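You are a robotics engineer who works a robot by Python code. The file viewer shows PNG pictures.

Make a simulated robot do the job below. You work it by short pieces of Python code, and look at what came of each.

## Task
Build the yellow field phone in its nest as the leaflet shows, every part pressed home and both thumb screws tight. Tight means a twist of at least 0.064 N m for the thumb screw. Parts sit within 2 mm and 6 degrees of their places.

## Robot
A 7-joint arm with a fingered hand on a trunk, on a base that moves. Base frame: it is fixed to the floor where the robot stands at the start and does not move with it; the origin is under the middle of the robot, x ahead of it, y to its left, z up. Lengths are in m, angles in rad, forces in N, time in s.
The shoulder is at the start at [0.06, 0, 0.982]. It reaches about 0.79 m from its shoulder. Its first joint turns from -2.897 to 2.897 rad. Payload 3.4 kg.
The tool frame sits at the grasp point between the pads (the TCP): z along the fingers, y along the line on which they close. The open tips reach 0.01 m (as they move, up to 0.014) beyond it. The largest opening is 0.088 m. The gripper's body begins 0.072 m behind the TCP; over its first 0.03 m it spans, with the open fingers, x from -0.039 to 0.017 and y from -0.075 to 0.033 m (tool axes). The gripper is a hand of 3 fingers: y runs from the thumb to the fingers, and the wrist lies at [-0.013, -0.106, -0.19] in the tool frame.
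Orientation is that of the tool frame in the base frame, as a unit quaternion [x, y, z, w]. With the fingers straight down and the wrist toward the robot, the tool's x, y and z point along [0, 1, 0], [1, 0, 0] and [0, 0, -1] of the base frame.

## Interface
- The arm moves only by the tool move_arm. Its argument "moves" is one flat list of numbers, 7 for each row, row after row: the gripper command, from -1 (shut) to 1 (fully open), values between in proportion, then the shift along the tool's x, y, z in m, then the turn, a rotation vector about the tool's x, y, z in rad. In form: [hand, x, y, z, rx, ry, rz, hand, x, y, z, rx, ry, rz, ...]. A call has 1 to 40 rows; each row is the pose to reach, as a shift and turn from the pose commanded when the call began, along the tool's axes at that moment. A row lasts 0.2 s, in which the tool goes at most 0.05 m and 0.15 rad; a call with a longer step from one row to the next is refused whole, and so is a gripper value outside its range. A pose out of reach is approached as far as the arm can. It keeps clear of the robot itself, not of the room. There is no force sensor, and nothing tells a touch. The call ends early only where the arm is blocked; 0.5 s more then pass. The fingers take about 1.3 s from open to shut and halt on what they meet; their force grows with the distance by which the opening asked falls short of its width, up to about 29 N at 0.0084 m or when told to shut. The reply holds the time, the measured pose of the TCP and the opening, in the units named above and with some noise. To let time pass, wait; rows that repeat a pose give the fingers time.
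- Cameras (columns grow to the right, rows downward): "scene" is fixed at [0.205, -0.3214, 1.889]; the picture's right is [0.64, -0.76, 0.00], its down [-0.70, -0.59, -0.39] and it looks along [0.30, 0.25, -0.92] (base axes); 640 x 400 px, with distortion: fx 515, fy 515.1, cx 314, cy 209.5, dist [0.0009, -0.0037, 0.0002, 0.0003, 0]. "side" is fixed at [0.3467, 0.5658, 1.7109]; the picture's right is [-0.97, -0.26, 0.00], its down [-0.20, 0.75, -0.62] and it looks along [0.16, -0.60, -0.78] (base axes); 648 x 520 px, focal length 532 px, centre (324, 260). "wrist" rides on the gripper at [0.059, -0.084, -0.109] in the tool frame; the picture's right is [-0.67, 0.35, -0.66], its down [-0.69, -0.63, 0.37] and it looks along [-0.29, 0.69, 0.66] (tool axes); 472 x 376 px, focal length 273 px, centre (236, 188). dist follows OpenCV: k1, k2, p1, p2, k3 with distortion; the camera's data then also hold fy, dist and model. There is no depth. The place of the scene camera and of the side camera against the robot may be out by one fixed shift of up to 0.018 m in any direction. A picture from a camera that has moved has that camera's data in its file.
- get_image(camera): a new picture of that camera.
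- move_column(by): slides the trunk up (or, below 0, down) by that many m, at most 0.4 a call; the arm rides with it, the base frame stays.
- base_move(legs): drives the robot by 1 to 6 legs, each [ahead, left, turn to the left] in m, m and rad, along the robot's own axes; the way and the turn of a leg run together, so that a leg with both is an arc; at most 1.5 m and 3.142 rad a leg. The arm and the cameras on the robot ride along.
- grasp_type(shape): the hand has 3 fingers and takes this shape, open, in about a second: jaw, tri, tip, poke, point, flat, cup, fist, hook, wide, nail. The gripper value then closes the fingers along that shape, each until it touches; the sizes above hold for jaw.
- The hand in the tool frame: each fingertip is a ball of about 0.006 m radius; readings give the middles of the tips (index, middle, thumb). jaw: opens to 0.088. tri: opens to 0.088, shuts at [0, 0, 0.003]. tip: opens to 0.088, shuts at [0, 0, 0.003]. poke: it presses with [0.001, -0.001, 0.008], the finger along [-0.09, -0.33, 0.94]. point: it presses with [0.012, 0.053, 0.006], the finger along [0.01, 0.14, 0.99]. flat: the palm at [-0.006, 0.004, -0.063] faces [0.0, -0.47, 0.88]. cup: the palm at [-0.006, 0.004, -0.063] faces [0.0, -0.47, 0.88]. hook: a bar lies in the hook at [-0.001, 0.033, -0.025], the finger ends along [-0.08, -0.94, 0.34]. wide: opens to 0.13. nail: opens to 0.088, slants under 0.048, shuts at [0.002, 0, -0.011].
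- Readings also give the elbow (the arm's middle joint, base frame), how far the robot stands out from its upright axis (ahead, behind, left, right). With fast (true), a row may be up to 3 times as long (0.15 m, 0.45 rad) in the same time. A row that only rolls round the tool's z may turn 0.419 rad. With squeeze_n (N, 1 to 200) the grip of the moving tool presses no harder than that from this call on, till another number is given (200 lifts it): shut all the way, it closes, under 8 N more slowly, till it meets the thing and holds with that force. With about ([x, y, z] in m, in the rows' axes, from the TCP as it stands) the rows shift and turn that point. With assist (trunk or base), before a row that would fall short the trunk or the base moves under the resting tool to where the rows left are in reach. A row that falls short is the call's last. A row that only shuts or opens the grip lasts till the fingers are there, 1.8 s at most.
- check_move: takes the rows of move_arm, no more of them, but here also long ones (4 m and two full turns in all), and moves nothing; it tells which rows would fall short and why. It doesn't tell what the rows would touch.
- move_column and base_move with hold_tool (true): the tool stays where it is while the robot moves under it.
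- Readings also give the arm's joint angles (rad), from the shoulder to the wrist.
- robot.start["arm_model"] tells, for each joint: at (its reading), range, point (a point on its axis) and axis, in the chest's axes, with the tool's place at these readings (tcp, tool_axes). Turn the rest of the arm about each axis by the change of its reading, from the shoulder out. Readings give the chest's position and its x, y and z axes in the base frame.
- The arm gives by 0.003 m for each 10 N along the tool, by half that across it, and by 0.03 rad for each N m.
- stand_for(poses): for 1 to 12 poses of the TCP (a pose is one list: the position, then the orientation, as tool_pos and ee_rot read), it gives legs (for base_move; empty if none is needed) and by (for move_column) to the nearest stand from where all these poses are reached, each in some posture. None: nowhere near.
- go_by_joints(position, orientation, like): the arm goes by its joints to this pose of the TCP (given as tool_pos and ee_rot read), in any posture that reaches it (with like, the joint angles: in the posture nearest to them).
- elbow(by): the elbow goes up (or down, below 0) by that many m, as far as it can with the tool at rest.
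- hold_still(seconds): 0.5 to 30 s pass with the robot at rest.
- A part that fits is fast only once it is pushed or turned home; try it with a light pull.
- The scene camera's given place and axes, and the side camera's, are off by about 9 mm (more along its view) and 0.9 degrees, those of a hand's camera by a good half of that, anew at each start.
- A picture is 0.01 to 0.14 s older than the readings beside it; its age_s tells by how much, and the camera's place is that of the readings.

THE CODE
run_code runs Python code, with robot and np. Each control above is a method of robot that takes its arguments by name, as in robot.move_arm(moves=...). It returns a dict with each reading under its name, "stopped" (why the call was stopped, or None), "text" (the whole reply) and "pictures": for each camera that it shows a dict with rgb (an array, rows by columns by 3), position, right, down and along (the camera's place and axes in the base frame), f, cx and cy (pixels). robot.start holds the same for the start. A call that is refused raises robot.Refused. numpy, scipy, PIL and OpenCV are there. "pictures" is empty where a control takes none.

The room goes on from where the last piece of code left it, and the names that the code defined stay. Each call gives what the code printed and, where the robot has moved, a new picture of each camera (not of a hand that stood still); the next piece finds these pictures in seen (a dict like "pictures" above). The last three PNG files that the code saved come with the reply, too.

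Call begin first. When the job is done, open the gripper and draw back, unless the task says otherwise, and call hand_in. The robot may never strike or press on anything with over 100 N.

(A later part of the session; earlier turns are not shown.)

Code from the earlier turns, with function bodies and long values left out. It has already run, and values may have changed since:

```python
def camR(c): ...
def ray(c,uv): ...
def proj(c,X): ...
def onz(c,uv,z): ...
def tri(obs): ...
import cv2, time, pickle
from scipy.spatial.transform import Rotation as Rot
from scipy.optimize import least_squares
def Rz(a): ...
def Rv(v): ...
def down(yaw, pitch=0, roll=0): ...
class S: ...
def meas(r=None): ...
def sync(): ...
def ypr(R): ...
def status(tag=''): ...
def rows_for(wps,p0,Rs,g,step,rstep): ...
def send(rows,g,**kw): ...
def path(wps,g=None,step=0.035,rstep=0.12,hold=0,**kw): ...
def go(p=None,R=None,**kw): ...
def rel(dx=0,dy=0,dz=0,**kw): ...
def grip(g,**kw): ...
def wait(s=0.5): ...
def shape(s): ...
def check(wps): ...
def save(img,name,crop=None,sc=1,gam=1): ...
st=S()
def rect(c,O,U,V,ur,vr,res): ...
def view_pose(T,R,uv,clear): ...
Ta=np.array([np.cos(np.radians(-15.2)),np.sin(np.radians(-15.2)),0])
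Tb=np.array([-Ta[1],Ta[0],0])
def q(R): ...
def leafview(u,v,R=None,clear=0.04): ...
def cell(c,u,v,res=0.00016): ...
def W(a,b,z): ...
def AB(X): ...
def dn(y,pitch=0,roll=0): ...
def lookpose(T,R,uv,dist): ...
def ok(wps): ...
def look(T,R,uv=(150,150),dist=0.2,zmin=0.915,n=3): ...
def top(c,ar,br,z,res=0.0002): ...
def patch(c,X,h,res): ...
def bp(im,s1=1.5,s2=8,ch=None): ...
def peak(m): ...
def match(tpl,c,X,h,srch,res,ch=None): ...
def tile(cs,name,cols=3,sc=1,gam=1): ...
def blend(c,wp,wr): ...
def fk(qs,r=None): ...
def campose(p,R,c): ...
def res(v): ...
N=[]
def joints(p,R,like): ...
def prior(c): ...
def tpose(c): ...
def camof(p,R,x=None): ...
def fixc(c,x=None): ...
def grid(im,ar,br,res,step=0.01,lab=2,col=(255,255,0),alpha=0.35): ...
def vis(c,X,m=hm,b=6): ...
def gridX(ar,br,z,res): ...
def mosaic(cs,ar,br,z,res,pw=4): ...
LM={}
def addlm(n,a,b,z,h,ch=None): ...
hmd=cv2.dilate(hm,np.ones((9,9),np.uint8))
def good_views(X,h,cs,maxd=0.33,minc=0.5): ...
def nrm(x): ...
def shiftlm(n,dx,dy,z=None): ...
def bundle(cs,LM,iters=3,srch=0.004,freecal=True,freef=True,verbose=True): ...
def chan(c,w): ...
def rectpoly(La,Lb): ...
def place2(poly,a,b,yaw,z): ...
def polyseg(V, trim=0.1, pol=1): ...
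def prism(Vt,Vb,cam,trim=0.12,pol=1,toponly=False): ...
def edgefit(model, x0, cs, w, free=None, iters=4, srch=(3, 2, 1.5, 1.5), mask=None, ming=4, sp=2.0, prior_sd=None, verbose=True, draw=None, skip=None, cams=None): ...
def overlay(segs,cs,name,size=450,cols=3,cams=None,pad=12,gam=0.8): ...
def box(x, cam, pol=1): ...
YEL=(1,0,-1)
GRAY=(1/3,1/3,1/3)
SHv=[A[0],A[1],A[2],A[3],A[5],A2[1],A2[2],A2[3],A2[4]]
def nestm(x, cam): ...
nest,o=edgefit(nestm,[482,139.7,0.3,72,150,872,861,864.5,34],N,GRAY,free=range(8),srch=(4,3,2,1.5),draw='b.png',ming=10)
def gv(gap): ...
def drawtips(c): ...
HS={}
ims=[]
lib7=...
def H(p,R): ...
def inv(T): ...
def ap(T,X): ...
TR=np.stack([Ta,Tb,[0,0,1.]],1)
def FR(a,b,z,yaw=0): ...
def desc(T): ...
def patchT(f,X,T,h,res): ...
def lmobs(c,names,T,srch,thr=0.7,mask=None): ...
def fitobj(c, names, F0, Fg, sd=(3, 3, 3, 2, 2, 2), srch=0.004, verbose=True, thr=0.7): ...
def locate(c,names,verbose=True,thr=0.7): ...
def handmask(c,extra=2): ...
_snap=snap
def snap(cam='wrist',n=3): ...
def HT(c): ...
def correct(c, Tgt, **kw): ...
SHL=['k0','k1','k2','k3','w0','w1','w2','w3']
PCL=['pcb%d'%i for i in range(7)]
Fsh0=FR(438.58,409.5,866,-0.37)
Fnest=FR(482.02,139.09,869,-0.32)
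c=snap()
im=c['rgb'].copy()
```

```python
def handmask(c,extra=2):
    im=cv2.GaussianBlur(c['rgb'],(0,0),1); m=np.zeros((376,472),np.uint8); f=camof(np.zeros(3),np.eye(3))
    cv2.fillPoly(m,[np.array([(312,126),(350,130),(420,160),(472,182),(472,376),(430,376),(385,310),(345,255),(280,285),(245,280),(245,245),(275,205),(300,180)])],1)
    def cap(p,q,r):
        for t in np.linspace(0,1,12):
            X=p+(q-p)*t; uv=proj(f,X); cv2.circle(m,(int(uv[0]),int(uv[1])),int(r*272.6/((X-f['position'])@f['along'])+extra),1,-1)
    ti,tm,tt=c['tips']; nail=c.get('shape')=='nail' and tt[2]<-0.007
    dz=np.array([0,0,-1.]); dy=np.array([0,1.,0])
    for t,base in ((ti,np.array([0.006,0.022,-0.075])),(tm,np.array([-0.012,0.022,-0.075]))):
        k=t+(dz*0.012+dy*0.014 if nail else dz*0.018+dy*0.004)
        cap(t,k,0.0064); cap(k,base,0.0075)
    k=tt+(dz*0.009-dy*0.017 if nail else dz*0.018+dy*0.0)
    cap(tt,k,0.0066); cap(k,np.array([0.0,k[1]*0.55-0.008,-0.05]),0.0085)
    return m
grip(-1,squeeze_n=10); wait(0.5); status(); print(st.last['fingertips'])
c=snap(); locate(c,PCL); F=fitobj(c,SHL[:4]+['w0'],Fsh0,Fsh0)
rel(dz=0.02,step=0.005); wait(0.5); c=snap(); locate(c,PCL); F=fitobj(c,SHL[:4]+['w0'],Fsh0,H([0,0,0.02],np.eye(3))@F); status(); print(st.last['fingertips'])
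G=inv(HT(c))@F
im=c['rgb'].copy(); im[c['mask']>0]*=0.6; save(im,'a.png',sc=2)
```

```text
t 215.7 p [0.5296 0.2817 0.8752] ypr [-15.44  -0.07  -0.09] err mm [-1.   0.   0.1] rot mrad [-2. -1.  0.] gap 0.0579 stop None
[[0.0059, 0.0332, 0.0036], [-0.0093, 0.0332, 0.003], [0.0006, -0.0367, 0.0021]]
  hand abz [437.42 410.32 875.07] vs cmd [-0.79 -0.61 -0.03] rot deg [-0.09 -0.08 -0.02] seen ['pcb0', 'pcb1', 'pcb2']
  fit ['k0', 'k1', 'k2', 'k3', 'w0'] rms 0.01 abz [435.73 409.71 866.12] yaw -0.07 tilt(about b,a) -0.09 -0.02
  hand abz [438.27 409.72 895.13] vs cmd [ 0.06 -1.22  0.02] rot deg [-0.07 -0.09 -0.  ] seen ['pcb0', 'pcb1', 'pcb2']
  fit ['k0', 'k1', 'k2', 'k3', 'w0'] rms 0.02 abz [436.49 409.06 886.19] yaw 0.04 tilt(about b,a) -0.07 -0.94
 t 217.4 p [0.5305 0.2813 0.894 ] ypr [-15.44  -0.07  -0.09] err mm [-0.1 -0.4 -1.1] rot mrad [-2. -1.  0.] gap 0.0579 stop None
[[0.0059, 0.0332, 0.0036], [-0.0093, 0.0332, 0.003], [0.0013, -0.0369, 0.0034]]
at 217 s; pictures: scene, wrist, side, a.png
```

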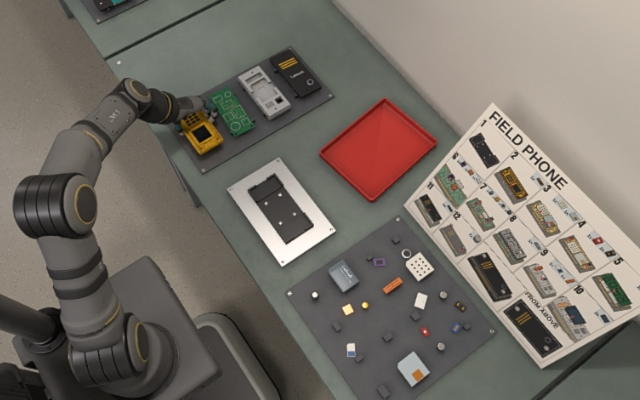

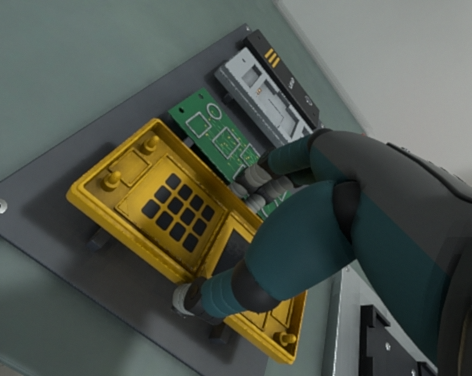

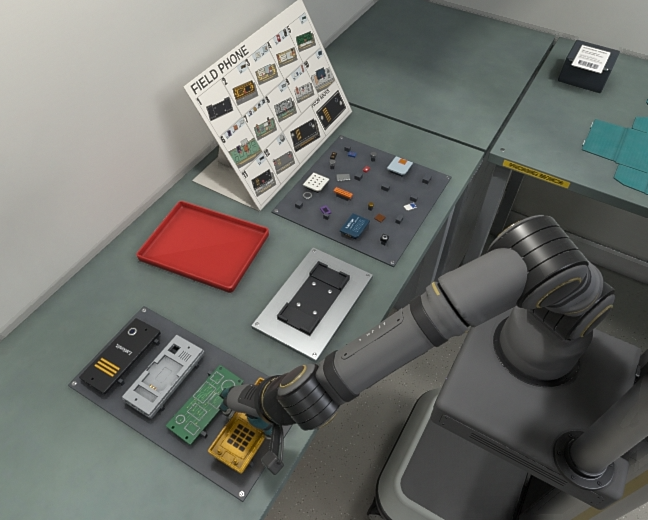

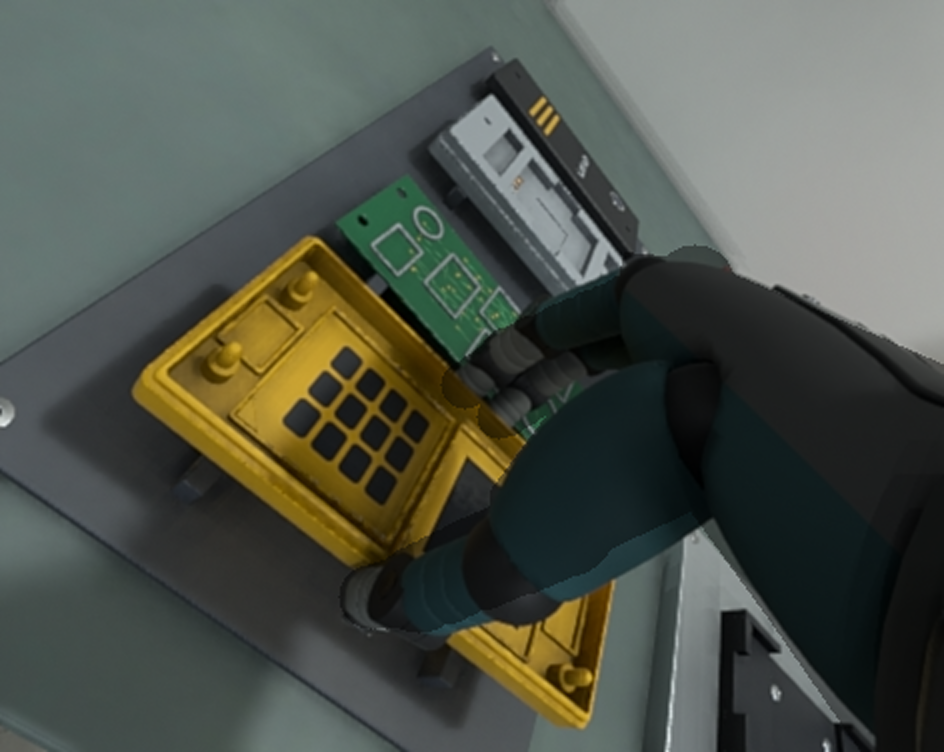

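```python
def topm(x,cam,pol=2): return polyseg(place2(rectpoly(x[3],x[4]),*x[:3],x[5]),0.04,pol)
plate,o=edgefit(topm,[482,139.1,-0.32,140,220,861.4],N,GRAY,draw='a.png',ming=6)
lib8=r'''
def worldsegs(cam): return topm(plate,cam)+nestm(nest,cam)
def occl(boxes,f):
    m=np.zeros((376,472),np.uint8)
    for F,La,Lb,z0,z1 in boxes:
        P_=np.array([[s*La/2,t*Lb/2,z] for s in(-1,1) for t in(-1,1) for z in(z0,z1)])/1e3
        cv2.fillConvexPoly(m,cv2.convexHull(proj(f,ap(F,P_)).astype(np.float32)).astype(np.int32),1)
    return cv2.dilate(m,np.ones((7,7),np.uint8))
def locate_e(c,segs=None,boxes=(),w=GRAY,draw=None,verbose=True,ming=6,keep=False):
    segs=segs or worldsegs
    if not keep: c.pop('P',None)
    p0,R0_=tpose(c); f=fixc(c); m=c['mask']|occl(boxes,f)
    def Tx(x): return H(p0+x[:3]/1e3,Rv(x[3:]/1e3))@H(-p0,np.eye(3))
    def model(x,cam):
        T=Tx(x); return [(ap(T,p),ap(T,q),pol) for p,q,pol in segs(cam)]
    x,o=edgefit(model,np.zeros(6),[c],w,mask=m,prior_sd=[0.6]*3+[0.6]*3,srch=(2.5,1.5,1.5),iters=3,verbose=False,draw=draw,ming=ming,sp=3)
    if o is None: return False
    T=inv(Tx(x))@H(p0,R0_); c['P'],c['Rt']=T[:3,3],T[:3,:3]
    e=o.fun[:-6]; sd_=np.sqrt(np.diag(np.linalg.inv(o.jac.T@o.jac)))[:3]*0.5
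    if verbose: print('  hand abz',(AB(c['P'])*1000).round(2),'vs cmd',(AB(c['P']-c['cp'])*1000).round(2),'rot',np.degrees(TR.T@Rot.from_matrix(c['Rt']@c['cR'].T).as_rotvec()).round(2),'n',len(e),'mad',np.median(np.abs(e)).round(2),'sd',sd_.round(2))
    return True
def up(mm): return H([0,0,mm/1e3],np.eye(3))
def goT(T,**kw): return go(T[:3,3],T[:3,:3],**kw)
'''
open('lib8.py','w').write(lib8); exec(lib8)
rel(dz=0.03,step=0.015)
Tg=up(20)@Fnest@inv(G)
path([(Tg[:3,3]+[0,0,0.025],Tg[:3,:3]),(Tg[:3,3],Tg[:3,:3])],step=0.025); wait(0.5); status(); print(st.last['joint angles'])
c=snap(); locate_e(c,boxes=[(HT(c)@G,62,140,0,10)],draw='b.png'); F=fitobj(c,SHL[:4]+['w0'],Fsh0,HT(c)@G); G=inv(HT(c))@F
```

```text
[482.02 139.21  -0.37 139.49 219.27 860.47] n 2566 mad 0.24 inl 0.89
 t 222.2 p [0.5038 0.008  0.8988] ypr [-15.59  -0.2    0.87] err mm [0.3 0.1 0.9] rot mrad [ 1.  0. -3.] gap 0.0579 stop None
[-0.738, 0.11, -0.442, 2.236, -0.621, 0.23, 0.894]
  hand abz [483.02 139.11 897.97] vs cmd [-0.78 -0.49  0.02] rot [ 0.    0.09 -0.02] n 179 mad 0.1 sd [0.05 0.09 0.14]
  fit ['k0', 'k1', 'k2', 'k3', 'w0'] rms 0.03 abz [481.41 138.56 888.85] yaw -0.27 tilt(about b,a) -0.02 -0.03
at 222 s; pictures: scene, wrist, side, a.png, b.png
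```

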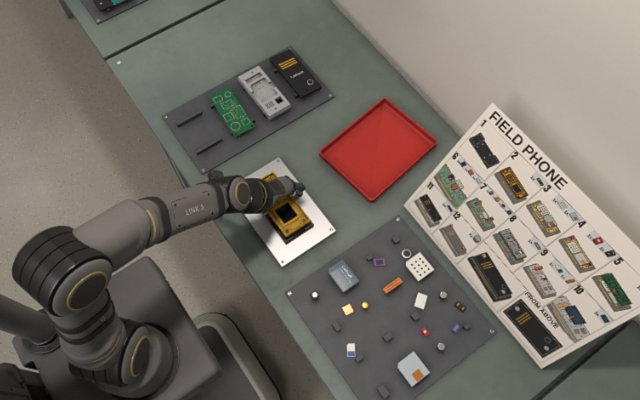

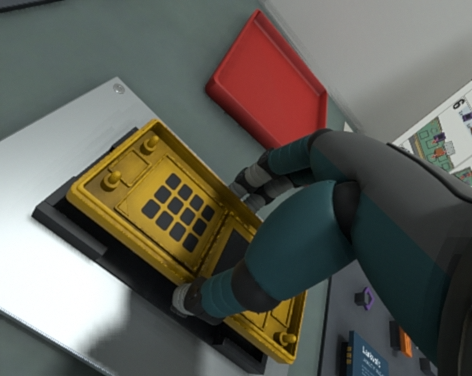

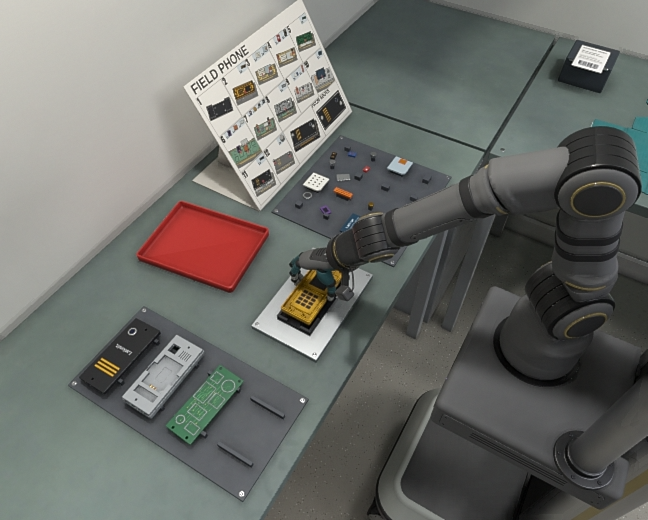

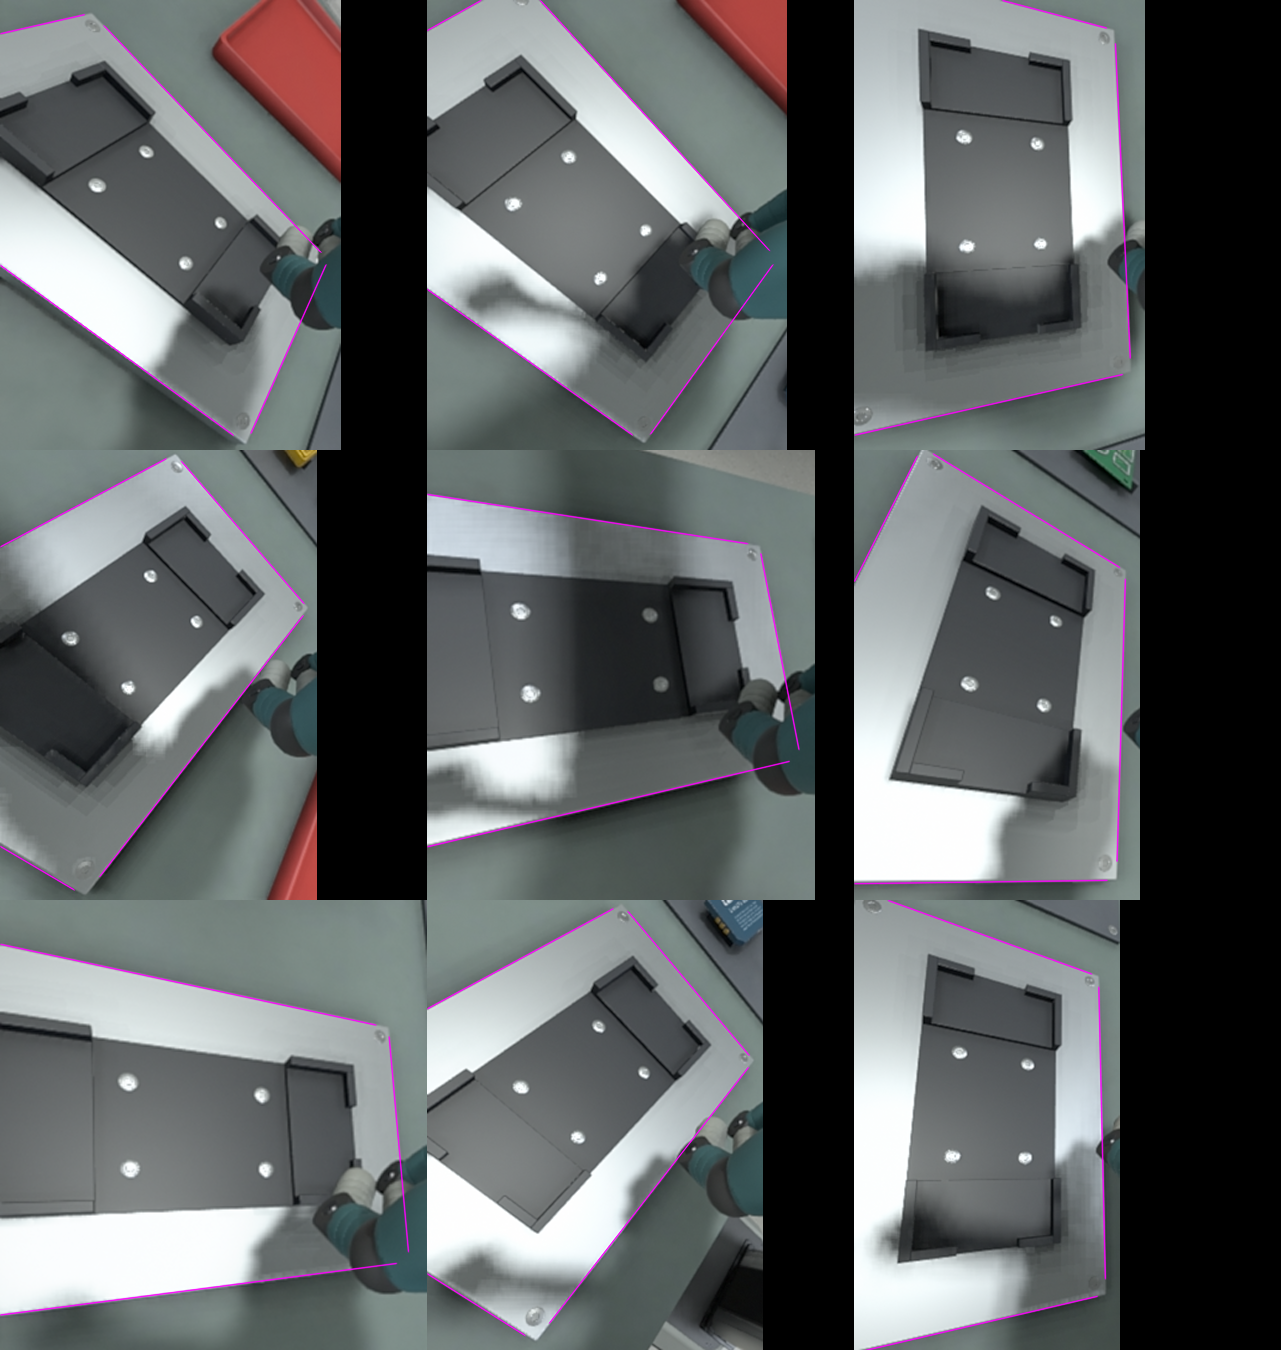

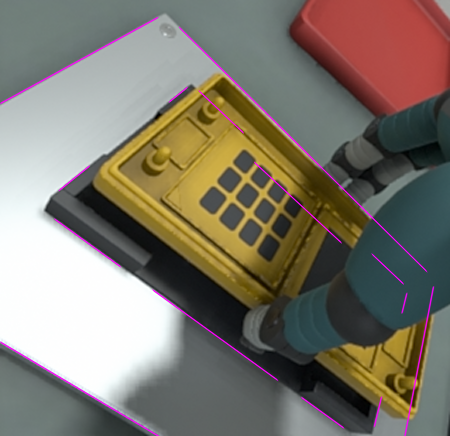

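```python
def see_shell():
    wait(0.5); c=snap(); locate_e(c,boxes=[(HT(c)@G,62,140,0,10)]); F=fitobj(c,SHL[:4]+['w0'],Fsh0,HT(c)@G); return c,F
def lat(F,Ft): d=inv(Ft)@F; return np.r_[d[:3,3]*1000,np.degrees(Rot.from_matrix(d[:3,:3]).as_rotvec())]
for h in (8,7.5,7.5):
    correct(c,up(h)@Fnest@inv(G),step=0.004); c,F=see_shell(); G=inv(HT(c))@F; e=lat(F,Fnest); print(e.round(2))
    if np.abs(e[:2]).max()<0.35: break
if np.abs(e[:2]).max()<0.6:
    for h in (4,0):
        correct(c,up(h)@Fnest@inv(G),step=0.002); c,F=see_shell(); print(lat(F,Fnest).round(2))
status()
```

```text
hand abz [483.78 139.04 885.91] vs cmd [-0.64 -1.08 -0.19] rot [0.07 0.3  0.16] n 255 mad 0.1 sd [0.04 0.09 0.08]
  fit ['k0', 'k1', 'k2', 'k3', 'w0'] rms 0.04 abz [482.5  138.37 876.48] yaw -0.44 tilt(about b,a) 0.29 0.24
[ 0.48 -0.72  7.48  0.24  0.29 -0.12]
  hand abz [483.53 139.77 886.54] vs cmd [-0.37 -1.12  0.42] rot [-0.09  0.13 -0.01] n 254 mad 0.08 sd [0.04 0.11 0.08]
  fit ['k0', 'k1', 'k2', 'k3', 'w0'] rms 0.04 abz [482.27 139.04 877.13] yaw -0.52 tilt(about b,a) -0.09 -0.15
[ 0.25 -0.05  8.13 -0.15 -0.09 -0.2 ]
  hand abz [483.58 139.79 881.91] vs cmd [-0.08 -1.13 -0.08] rot [-0.23  0.11 -0.22] n 253 mad 0.09 sd [0.04 0.11 0.09]
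  fit ['k0', 'k1', 'k2', 'k3', 'w0'] rms 0.04 abz [482.37 139.03 872.68] yaw -0.19 tilt(about b,a) 0.39 1.18
[ 0.35 -0.06  3.68  1.18  0.39  0.12]
  hand abz [483.05 139.77 878.24] vs cmd [-0.31 -1.16 -0.25] rot [-0.03  0.47  0.1 ] n 255 mad 0.1 sd [0.04 0.1  0.09]
  fit ['k0', 'k1', 'k2', 'k3', 'w0'] rms 0.04 abz [481.9  138.96 869.04] yaw 0.19 tilt(about b,a) 0.73 0.40
[-0.12 -0.13  0.04  0.4   0.73  0.51]
 t 227.9 p [0.5035 0.0094 0.878 ] ypr [-15.11  -0.18   0.71] err mm [ 0.1  0.1 -0.5] rot mrad [ 3. -4. -3.] gap 0.0569 stop None
at 228 s; pictures: scene, wrist, side
```

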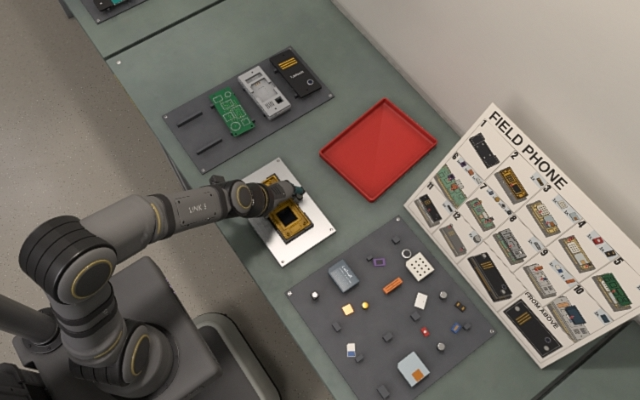

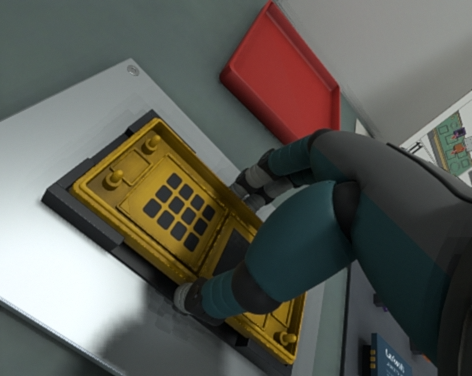

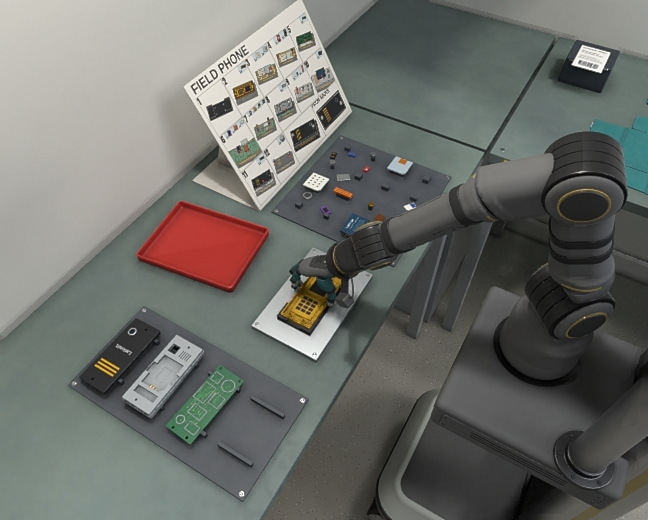

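```python
for dz in (-1.5,-1.5,-2,-2):
    rel(dz=dz/1e3,step=0.001); wait(0.5); c=snap(); locate_e(c,boxes=[(Fnest,62,140,0,10)]); F=fitobj(c,SHL[:4]+['w0'],Fsh0,F); print(st.last['fingertips'])
```

```text
hand abz [482.89 140.21 877.67] vs cmd [-0.47 -0.71  0.69] rot [-0.08  0.39  0.03] n 255 mad 0.1 sd [0.04 0.11 0.09]
  fit ['k0', 'k1', 'k2', 'k3', 'w0'] rms 0.04 abz [481.75 139.24 868.82] yaw 0.07 tilt(about b,a) 0.34 0.34
[[0.0059, 0.0332, 0.0036], [-0.0092, 0.0337, 0.0038], [0.0001, -0.0367, 0.0016]]
  hand abz [483.27 140.2  877.03] vs cmd [-0.09 -0.72  1.54] rot [-0.07  0.29  0.05] n 253 mad 0.09 sd [0.04 0.11 0.08]
  fit ['k0', 'k1', 'k2', 'k3', 'w0'] rms 0.04 abz [481.9  139.21 868.59] yaw 0.11 tilt(about b,a) -0.06 0.36
[[0.0059, 0.0332, 0.0036], [-0.0092, 0.0327, 0.0032], [-0.0001, -0.0372, 0.0024]]
  hand abz [482.86 140.2  876.48] vs cmd [-0.51 -0.73  3.  ] rot [-0.02  0.21  0.15] n 258 mad 0.09 sd [0.04 0.1  0.08]
  fit ['k0', 'k1', 'k2', 'k3', 'w0'] rms 0.05 abz [481.8  139.17 868.54] yaw 0.14 tilt(about b,a) -0.10 0.46
[[0.0059, 0.0332, 0.0036], [-0.009, 0.0336, 0.0026], [0.0005, -0.0366, 0.0018]]
  hand abz [483.34 140.37 876.03] vs cmd [-0.02 -0.55  4.55] rot [-0.08  0.16  0.13] n 256 mad 0.09 sd [0.04 0.1  0.08]
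  fit ['k0', 'k1', 'k2', 'k3', 'w0'] rms 0.05 abz [481.88 139.2  868.55] yaw 0.14 tilt(about b,a) -0.14 0.42
[[0.0046, 0.0331, 0.0041], [-0.0097, 0.0333, 0.0033], [0.0002, -0.0368, 0.0027]]
at 232 s; pictures: scene, wrist, side
```

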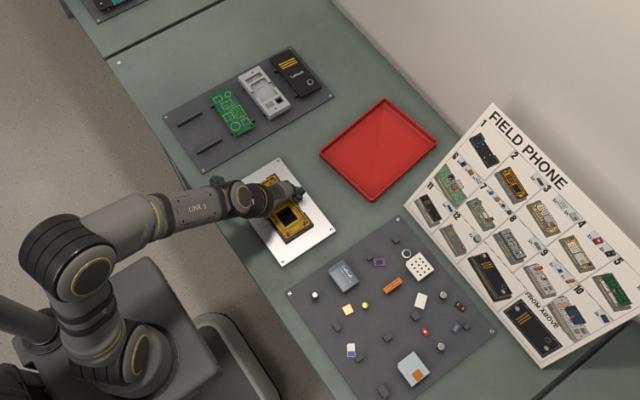

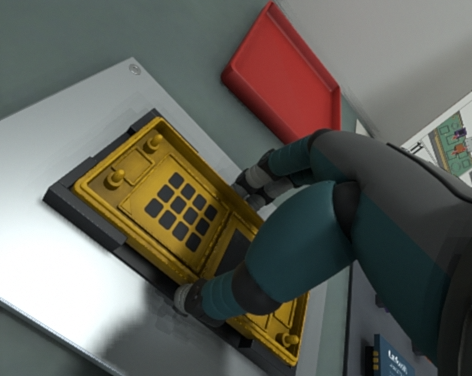

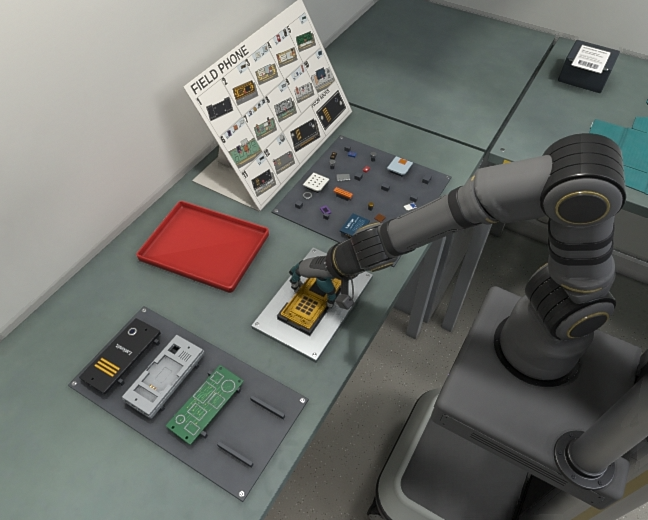

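```python
for dz in (6,2,1.5):
    rel(dz=dz/1e3,step=0.002); wait(0.5); c=snap(); locate_e(c,boxes=[(Fnest,62,140,0,10)]); F=fitobj(c,SHL[:4]+['w0'],Fsh0,F)
```

```text
hand abz [483.6  140.05 877.59] vs cmd [ 0.24 -0.88  0.11] rot [-0.05  0.46  0.1 ] n 255 mad 0.11 sd [0.04 0.1  0.09]
  fit ['k0', 'k1', 'k2', 'k3', 'w0'] rms 0.04 abz [482.15 139.07 868.84] yaw 0.13 tilt(about b,a) 0.40 0.46
  hand abz [482.87 139.93 879.28] vs cmd [-0.49 -1.   -0.2 ] rot [-0.08  0.46  0.03] n 251 mad 0.1 sd [0.04 0.1  0.09]
  fit ['k0', 'k1', 'k2', 'k3', 'w0'] rms 0.04 abz [481.6  138.88 870.43] yaw -0.05 tilt(about b,a) 0.44 -0.56
  hand abz [483.37 139.97 880.99] vs cmd [ 0.01 -0.96  0.01] rot [-0.05  0.47  0.07] n 253 mad 0.09 sd [0.04 0.11 0.09]
  fit ['k0', 'k1', 'k2', 'k3', 'w0'] rms 0.04 abz [482.07 138.99 872.14] yaw 0.13 tilt(about b,a) 0.54 0.52
at 236 s; pictures: scene, wrist, side
```

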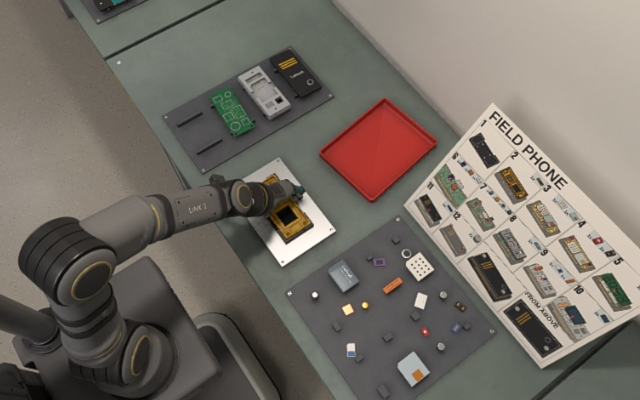

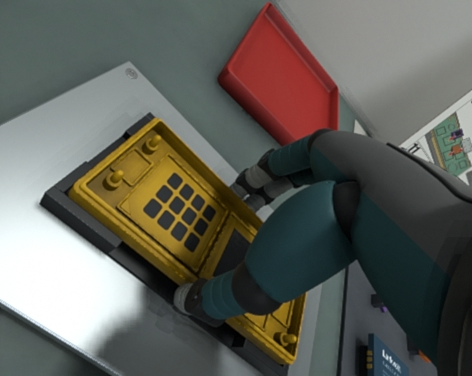

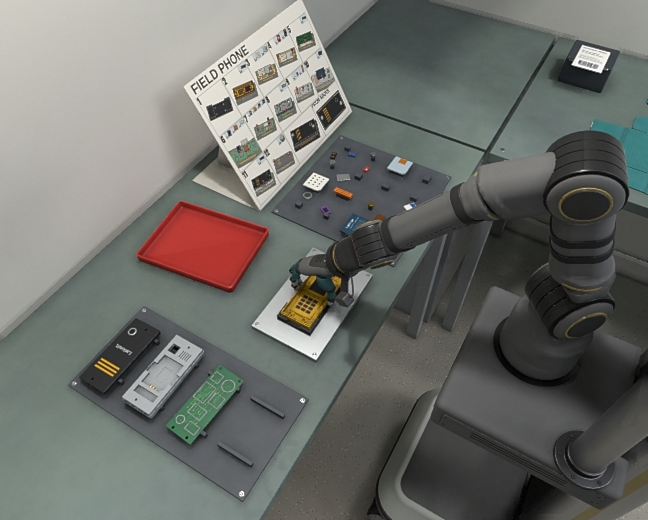

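```python
def endfloor(x,cam):
    out=[]
    for k,(p,q,pol) in enumerate(prism(place2(rectpoly(nest[3],nest[4]),*nest[:3],x[0]),place2(rectpoly(nest[3],nest[4]),*nest[:3],nest[6]),cam,trim=0.36,pol=-1,toponly=True)):
        if k in(0,2): out.append((p,q,pol))
    return out
edgefit(endfloor,[868.7],N,GRAY)
G=inv(HT(c))@F; Fnest=FR(482.02,139.15,868.55,-0.34)
correct(c,up(0.3)@Fnest@inv(G),step=0.002); c,F=see_shell(); print(lat(F,Fnest).round(2))
rel(dz=-0.001); grip(gv(0.076)); wait(0.5); c=snap(); locate_e(c,boxes=[(Fnest,62,140,0,10)]); F=fitobj(c,SHL[:4]+['w0'],Fsh0,F)
rel(dz=0.04,step=0.015); shape('poke'); print(st.last['fingertips']); wait(0.5); c=snap(); locate_e(c,boxes=[(Fnest,62,140,0,10)]); F=fitobj(c,SHL[:4]+['w0'],Fsh0,F)
```

```text
[869.19] n 190 mad 0.08 inl 0.92
  hand abz [482.97 140.04 878.28] vs cmd [-0.26 -1.11  0.59] rot [0.12 0.59 0.04] n 253 mad 0.11 sd [0.04 0.1  0.09]
  fit ['k0', 'k1', 'k2', 'k3', 'w0'] rms 0.05 abz [481.71 138.97 869.46] yaw -0.15 tilt(about b,a) 0.14 -0.18
[-0.31 -0.18  0.91 -0.18  0.14  0.19]
  hand abz [483.   140.94 876.03] vs cmd [-0.24 -0.22 -0.66] rot [0.13 0.6  0.05] n 246 mad 0.11 sd [0.04 0.09 0.09]
  fit ['k0', 'k1', 'k2', 'k3', 'w0'] rms 0.05 abz [481.68 139.69 868.62] yaw -0.03 tilt(about b,a) -0.11 0.36
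[[0.0013, 0.0056, 0.0035], [-0.007, -0.0029, -0.0381], [0.0115, 0.0027, -0.0319]]
  hand abz [483.4  140.99 916.42] vs cmd [ 0.16 -0.16 -0.28] rot [-0.07  0.25 -0.04] n 230 mad 0.09 sd [0.08 0.09 0.09]
  fit ['k0', 'k1', 'k2', 'k3', 'w0'] rms 0.01 abz [481.41 139.99 868.94] yaw -0.34 tilt(about b,a) -0.14 0.06
at 243 s; pictures: scene, wrist, side
```

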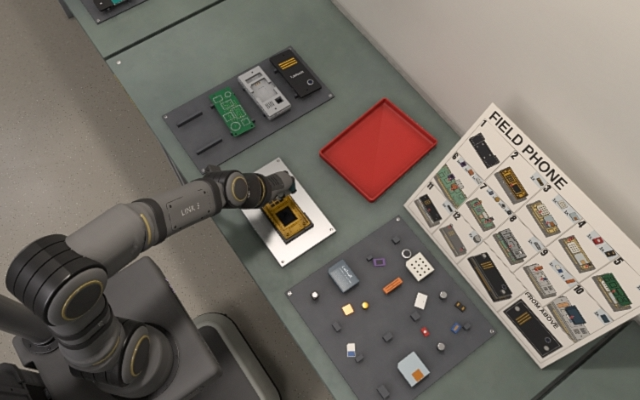

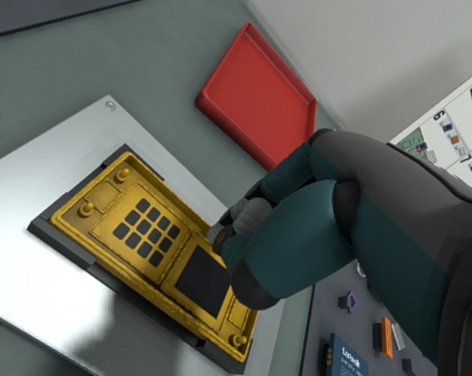

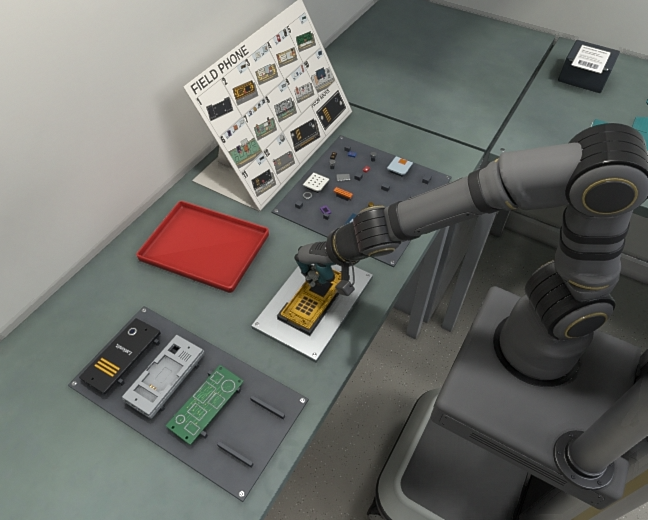

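```python
grip(-1,squeeze_n=200); wait(0.5); print(st.last['fingertips'],st.last['finger_gap'])
tip=np.array(st.last['fingertips'][0])
R=dn(0)
def tcp_for(X,R,tl): return X-R@tl
Xp=W(0.4815,0.132,0.8716+0.006)
go(tcp_for(Xp+[0,0,0.004],R,tip),R,step=0.012); wait(0.5)
p_t=tcp_for(Xp,R,tip)
for d in (0,3,6,9,12):
    go(p_t-[0,0,d/1e3],step=0.0015); wait(0.5); c=snap(n=2); locate_e(c,boxes=[(Fnest,62,140,0,10)]); F=fitobj(c,SHL[:2],Fsh0,F,sd=(2,2,2,1,0.1,0.1)); 
    print(d,st.last['fingertips'][0],'tip abz',(AB(ap(HT(c),st.last['fingertips'][0]))*1000).round(1),'force',round((c['P'][2]-c['cp'][2])/0.0003,1))
```

```text
[[0.002, 0.0003, 0.0025], [-0.0071, -0.0026, -0.0402], [0.0047, -0.0026, -0.0336]] 0.0001
  hand abz [481.21 129.84 880.63] vs cmd [ 0.01 -0.16  0.53] rot [0.16 0.03 0.04] n 274 mad 0.07 sd [0.03 0.08 0.07]
  fit ['k0', 'k1'] rms 0.01 abz [481.54 139.58 868.69] yaw -0.34 tilt(about b,a) -0.14 0.02
0 [0.002, 0.0003, 0.0025] tip abz [481.5 131.8 878.1] force 1.8
  hand abz [481.57 129.91 880.07] vs cmd [ 0.37 -0.09  2.97] rot [ 0.3  -0.14  0.03] n 273 mad 0.07 sd [0.03 0.08 0.07]
  fit ['k0', 'k1'] rms 0.01 abz [481.6  139.56 868.58] yaw -0.33 tilt(about b,a) -0.13 0.00
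3 [0.0028, -0.0006, 0.0023] tip abz [481.  132.7 877.8] force 9.9
  hand abz [481.54 129.88 879.89] vs cmd [ 0.34 -0.12  5.79] rot [ 0.41 -0.34  0.  ] n 273 mad 0.07 sd [0.03 0.09 0.07]
  fit ['k0', 'k1'] rms 0.01 abz [481.61 139.58 868.54] yaw -0.33 tilt(about b,a) -0.13 -0.00
6 [0.0028, -0.0006, 0.0023] tip abz [481.  132.7 877.6] force 19.3
  hand abz [481.43 129.86 879.76] vs cmd [ 0.23 -0.14  8.66] rot [ 0.55 -0.53 -0.03] n 273 mad 0.08 sd [0.03 0.08 0.07]
  fit ['k0', 'k1'] rms 0.01 abz [481.63 139.56 868.51] yaw -0.33 tilt(about b,a) -0.13 -0.01
9 [0.0028, -0.0006, 0.0023] tip abz [480.8 132.7 877.5] force 28.9
  hand abz [480.83 130.02 879.99] vs cmd [-0.37  0.02 11.89] rot [ 0.66 -0.73 -0.06] n 273 mad 0.07 sd [0.04 0.09 0.07]
  fit ['k0', 'k1'] rms 0.0 abz [481.64 139.59 868.52] yaw -0.33 tilt(about b,a) -0.13 -0.01
12 [0.0028, -0.0006, 0.0023] tip abz [480.3 132.8 877.7] force 39.6
at 253 s; pictures: scene, wrist, side
```

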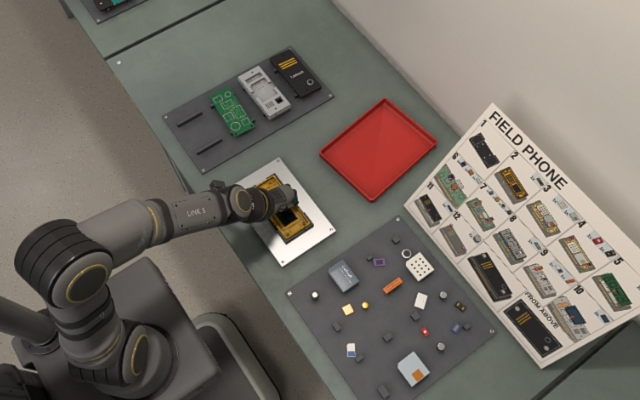

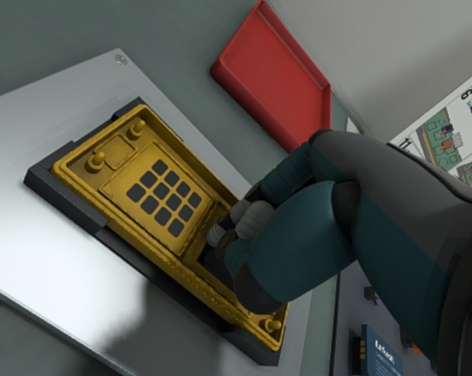

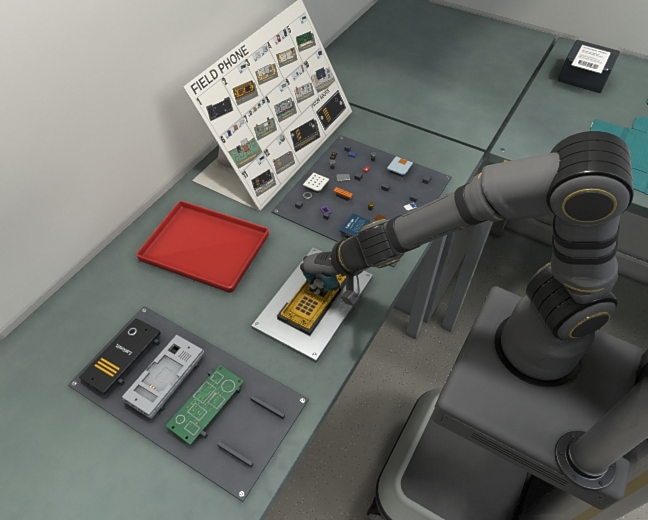

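```python
go(p_t+[0,0,0.03],step=0.006); shape('jaw'); grip(gv(0.076))
go(W(0.4826,0.140,0.8775),dn(-0.34),step=0.008); wait(0.5)
c=snap(); locate_e(c,boxes=[(Fnest,62,140,0,10)]); F=fitobj(c,SHL[:4]+['w0'],Fsh0,F)
grip(-1,squeeze_n=3); wait(0.5); status()
c=snap(); locate_e(c,boxes=[(Fnest,62,140,0,10)]); F=fitobj(c,SHL[:4]+['w0'],Fsh0,F)
for dz in (1.5,1.5):
    rel(dz=dz/1e3,step=0.001); wait(0.5); c=snap(); locate_e(c,boxes=[(Fnest,62,140,0,10)]); F=fitobj(c,SHL[:4]+['w0'],Fsh0,F)
```

```text
hand abz [482.47 139.88 876.94] vs cmd [-0.13 -0.12 -0.56] rot [ 0.07  0.14 -0.09] n 249 mad 0.1 sd [0.04 0.1  0.08]
  fit ['k0', 'k1', 'k2', 'k3', 'w0'] rms 0.05 abz [482.39 139.66 868.63] yaw -0.01 tilt(about b,a) -0.13 0.38
 t 260.2 p [0.5039 0.0087 0.8752] ypr [-15.53   0.18  -0.14] err mm [ 1.5  0.1 -2.3] rot mrad [-3. -2. -0.] gap 0.0575 stop None
  hand abz [482.18 139.88 876.87] vs cmd [-0.42 -0.12 -0.63] rot [ 0.08  0.13 -0.06] n 259 mad 0.1 sd [0.04 0.08 0.08]
  fit ['k0', 'k1', 'k2', 'k3', 'w0'] rms 0.03 abz [482.34 139.66 868.73] yaw -0.07 tilt(about b,a) 0.12 0.48
  hand abz [482.31 139.96 878.54] vs cmd [-0.29 -0.04 -0.46] rot [ 0.06  0.12 -0.06] n 255 mad 0.1 sd [0.04 0.09 0.09]
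  fit ['k0', 'k1', 'k2', 'k3', 'w0'] rms 0.04 abz [482.41 139.57 870.18] yaw 0.02 tilt(about b,a) 0.26 -0.54
  hand abz [482.28 139.56 879.69] vs cmd [-0.32 -0.44 -0.81] rot [ 0.08  0.13 -0.06] n 255 mad 0.1 sd [0.04 0.08 0.08]
  fit ['k0', 'k1', 'k2', 'k3', 'w0'] rms 0.05 abz [482.46 139.11 871.3 ] yaw 0.03 tilt(about b,a) 0.31 -0.80
at 263 s; pictures: scene, wrist, side
```

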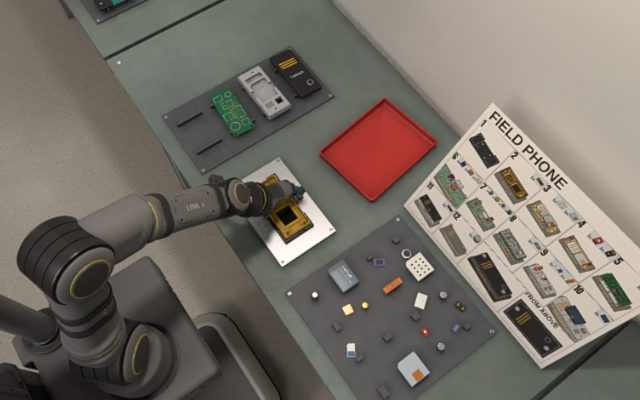

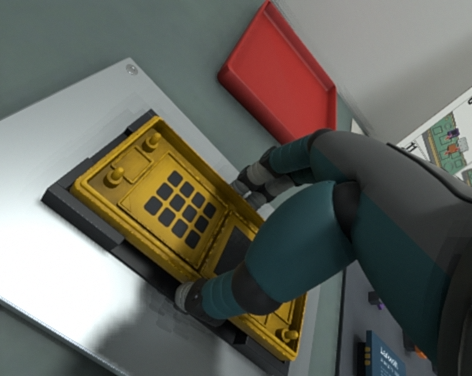

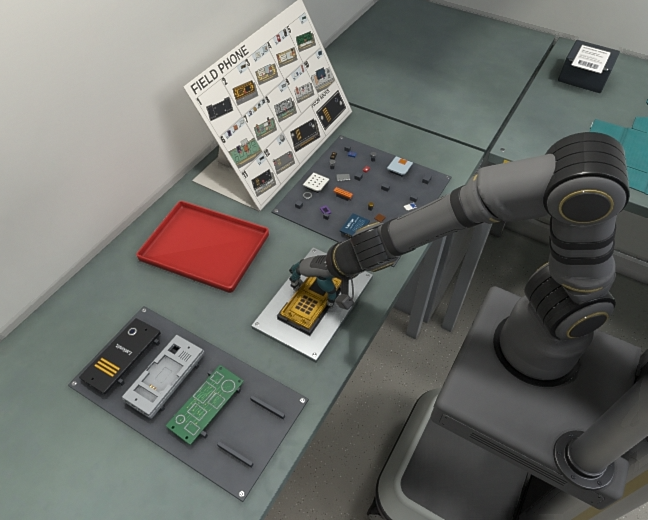

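```python
rel(dz=-0.0035,step=0.001); wait(0.5); grip(gv(0.076),squeeze_n=200); rel(dz=0.05,step=0.015); shape('fist'); st.g=-1
S1=[]
for y,pt,ro,uv,d in [(0,-25,0,(120,170),0.19),(60,-20,0,(120,150),0.19),(120,-20,0,(120,160),0.19),(-50,-25,0,(120,150),0.19),(-120,-20,0,(120,170),0.19)]:
    c=look(W(0.482,0.139,0.872),dn(y,pt,ro),uv,d,zmin=0.92)
    if c:
        S1.append(c); locate_e(c,boxes=[(Fnest,62,140,0,10)]); F=fitobj(c,SHL,Fsh0,Fnest)
x,o=edgefit(box,[482,139.3,-0.3,61.72,139.6,878.5,869.7],S1,YEL,free=[0,1,2,5])
```

```text
shot 107 abz [0.4879 0.0727 0.9262] dist 0.19 elbow [0.1821 0.0638 1.2615] q [-0.428, 0.283, -0.401, 1.822, 0.127, 0.853, -0.019]
  hand abz [487.78  72.47 925.94] vs cmd [-0.09 -0.23 -0.24] rot [ 0.2   0.15 -0.03] n 241 mad 0.09 sd [0.09 0.22 0.15]
  fit ['k0', 'k1', 'k2', 'k3', 'w0', 'w2', 'w3'] rms 0.08 abz [482.31 139.33 869.7 ] yaw -0.30 tilt(about b,a) -0.30 -0.17
shot 108 abz [0.5431 0.0948 0.9237] dist 0.19 elbow [0.2394 0.0528 1.2347] q [-0.175, 0.503, -0.15, 1.499, 0.379, 1.011, -1.182]
  hand abz [542.66  94.49 922.64] vs cmd [-0.4  -0.33 -1.05] rot [ 0.12 -0.16 -0.02] n 290 mad 0.11 sd [0.06 0.13 0.13]
  fit ['k0', 'k1', 'k2', 'k3', 'w0', 'w1', 'w3'] rms 0.09 abz [482.2  138.4  870.15] yaw -0.55 tilt(about b,a) -0.26 -0.66
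shot 109 abz [0.5449 0.1714 0.9252] dist 0.19 elbow [0.2783 0.069  1.1992] q [-0.182, 0.707, 0.087, 1.166, 0.232, 1.36, -1.901]
  hand abz [544.4  173.03 924.06] vs cmd [-0.46  1.59 -1.12] rot [-0.65  0.14  0.14] n 248 mad 0.14 sd [0.2  0.43 0.3 ]
  fit ['k0', 'k1', 'k2', 'k3', 'w0', 'w1', 'w2', 'w3'] rms 0.04 abz [482.38 139.71 869.09] yaw -0.02 tilt(about b,a) 0.61 -0.57
shot 110 abz [0.4225 0.0933 0.9242] dist 0.19 elbow [0.129  0.0454 1.2807] q [-0.616, 0.044, -0.415, 2.107, -0.218, 0.904, 1.201]
  hand abz [422.24  92.57 923.8 ] vs cmd [-0.27 -0.68 -0.36] rot [ 0.   -0.24  0.09] n 251 mad 0.08 sd [0.06 0.27 0.11]
  fit ['k0', 'k1', 'k2', 'k3', 'w0', 'w1', 'w2', 'w3'] rms 0.09 abz [482.28 138.72 869.26] yaw -0.28 tilt(about b,a) -0.04 0.41
shot 111 abz [0.424  0.1712 0.9265] dist 0.19 elbow [0.1644 0.0987 1.2634] q [-0.867, 0.291, -0.45, 1.824, -0.051, 1.297, 2.531]
  hand abz [423.68 171.71 926.1 ] vs cmd [-0.34  0.54 -0.39] rot [-0.18 -0.4   0.11] n 316 mad 0.08 sd [0.14 0.17 0.11]
  fit ['k0', 'k1', 'k2', 'k3', 'w0', 'w1', 'w2', 'w3'] rms 0.04 abz [482.39 139.42 869.82] yaw -0.34 tilt(about b,a) -0.44 0.43
[482.32 139.26  -0.34  61.72 139.6  879.12 869.7 ] n 1140 mad 0.27 inl 0.81
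at 285 s; pictures: scene, wrist, side
```

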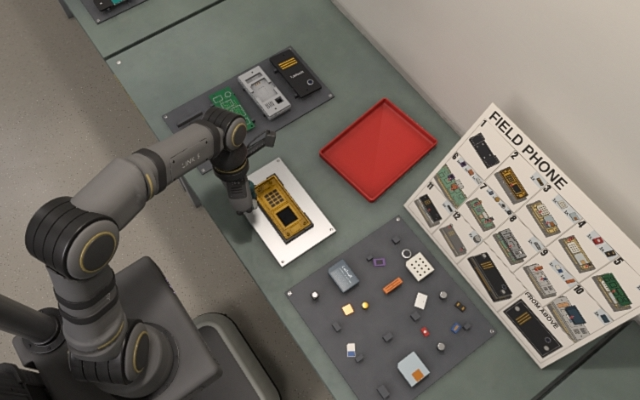

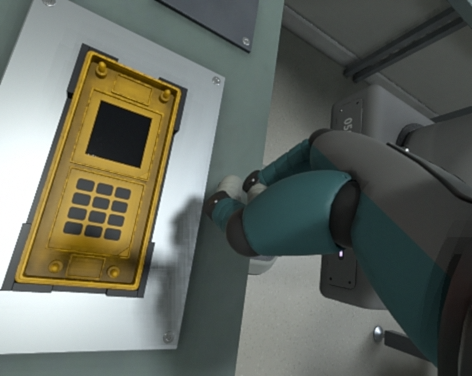

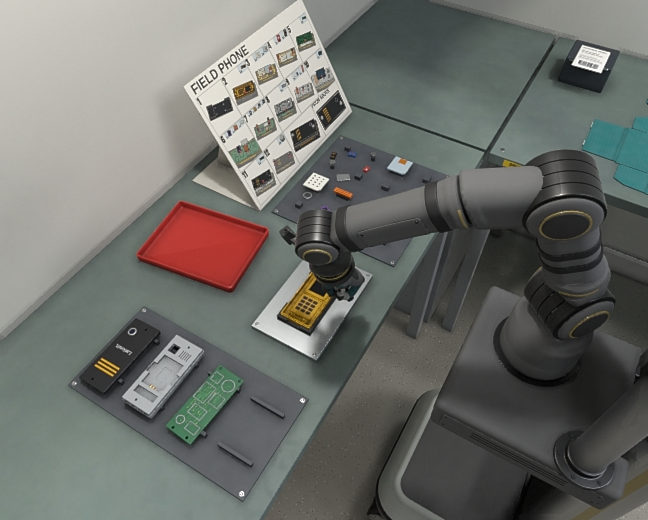

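```python
lib9=r'''
def locate(c,names,T=None,verbose=True,thr=0.7,keep=False):
    # T: transform of the landmarks from their survey place to their present place
    T=np.eye(4) if T is None else T
    if not keep: c.pop('P',None)
    p0,R0_=tpose(c); F=H(p0,np.eye(3))
    F2=fitobj(c,names,inv(T)@F,F,sd=(0.7,0.7,0.7,0.035,0.035,0.035),verbose=False,srch=0.003,thr=thr)
    if F2 is None: return False
    T2=inv(F2@inv(F))@H(p0,R0_); c['P'],c['Rt']=T2[:3,3],T2[:3,:3]
    if verbose and 'cp' in c: print('  hand abz',(AB(c['P'])*1000).round(2),'vs cmd',(AB(c['P']-c['cp'])*1000).round(2),'vs read',(AB(c['P']-prior(c)[0])*1000).round(1),'rot',np.degrees(TR.T@Rot.from_matrix(c['Rt']@c['cR'].T).as_rotvec()).round(2),' '.join(n for n,_,_ in lmobs(c,names,T,0.002,thr)))
    return True
def gridL(ar,br,z,res):
    bs=np.arange(br[1],br[0],-res); as_=np.arange(ar[1],ar[0],-res)
    return np.stack(np.broadcast_arrays(as_[:,None],bs[None,:],float(z)),-1)/1e3
def mosF(views,ar,br,z,res=0.12,pw=2,g=True,step=5,lab=2,gam=1):
    # views: list of (shot, part frame); all in mm of the part frame
    Xl=gridL(ar,br,z,res); acc=0;ws=0
    for c,F in views:
        X=ap(F,Xl); f=fixc(c); d=f['position']-X; dist=np.linalg.norm(d,axis=-1)
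        w=cv2.blur(vis(c,X,c.get('mask',hmd),2).astype(np.float32),(9,9))**4*(d[...,2]/dist/dist*0.2)**pw+1e-9
        uv=proj(f,X).astype(np.float32)
        acc=acc+cv2.remap(c['rgb'].astype(np.float32),uv[...,0]-0.5,uv[...,1]-0.5,cv2.INTER_CUBIC)*w[...,None]; ws=ws+w
    im=255*(np.clip(acc/ws[...,None],0,255)/255)**gam
    return grid(im,np.array(ar)/1e3,np.array(br)/1e3,res/1e3,step/1e3,lab,col=(0,255,255),alpha=0.18) if g else im
def camsF(views):
    # cameras expressed so that the part frame coincides with the table frame at the origin
    out=[]
    for c,F in views:
        f=fixc(c); T=FR(0,0,0)@inv(F); d=dict(f); d['position']=ap(T,f['position'])
        for k in('right','down','along'): d[k]=T[:3,:3]@f[k]
        out.append(d)
    return out
'''
open('lib9.py','w').write(lib9); exec(lib9)
Fph=FR(482.3,139.25,869.2,-0.33)
for c in S1: locate(c,SHL,Fph@inv(Fsh0))
SV=[(c,Fph) for c in S1]+[(c,Fsh0) for c in SHv]
a_=mosF(SV,(-34,34),(-5,73),3.9,0.07); b_=mosF(SV,(-34,34),(-73,5),3.9,0.07)
def sharp(im,s=6,k=1.5): im=im.astype(np.float32); return im+k*(im-cv2.GaussianBlur(im,(0,0),s*3))
save(sharp(a_),'a.png'); save(sharp(b_),'b.png')
save(S1[2],'c.png',(0,60,230,260),6,gam=0.9)
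```

```text
hand abz [487.61  72.81 925.83] vs cmd [-0.26  0.11 -0.34] vs read [0.2 0.4 0.4] rot [-0.2   0.05 -0.11] k0 k1 k2 k3 w0 w2 w3
  hand abz [542.67  95.27 922.75] vs cmd [-0.4   0.45 -0.94] vs read [ 0.2 -0.4 -0.5] rot [-0.05 -0.21  0.01] k0 k1 k2 k3 w0 w1 w3
  hand abz [544.46 171.81 924.38] vs cmd [-0.4   0.37 -0.8 ] vs read [ 0.  -0.3  0.3] rot [-0.17  0.16 -0.14] k0 k1 k2 k3 w0 w1 w2 w3
  hand abz [422.18  93.34 923.94] vs cmd [-0.33  0.09 -0.22] vs read [-0.1  0.  -0.2] rot [-0.26 -0.31  0.09] k0 k1 k2 k3 w0 w1 w2 w3
  hand abz [424.1  171.6  926.37] vs cmd [ 0.08  0.42 -0.11] vs read [-0.1 -0.3 -0.4] rot [-0.16  0.08  0.1 ] k0 k1 k2 k3 w0 w1 w2 w3
at 285 s; pictures: a.png, b.png, c.png
```

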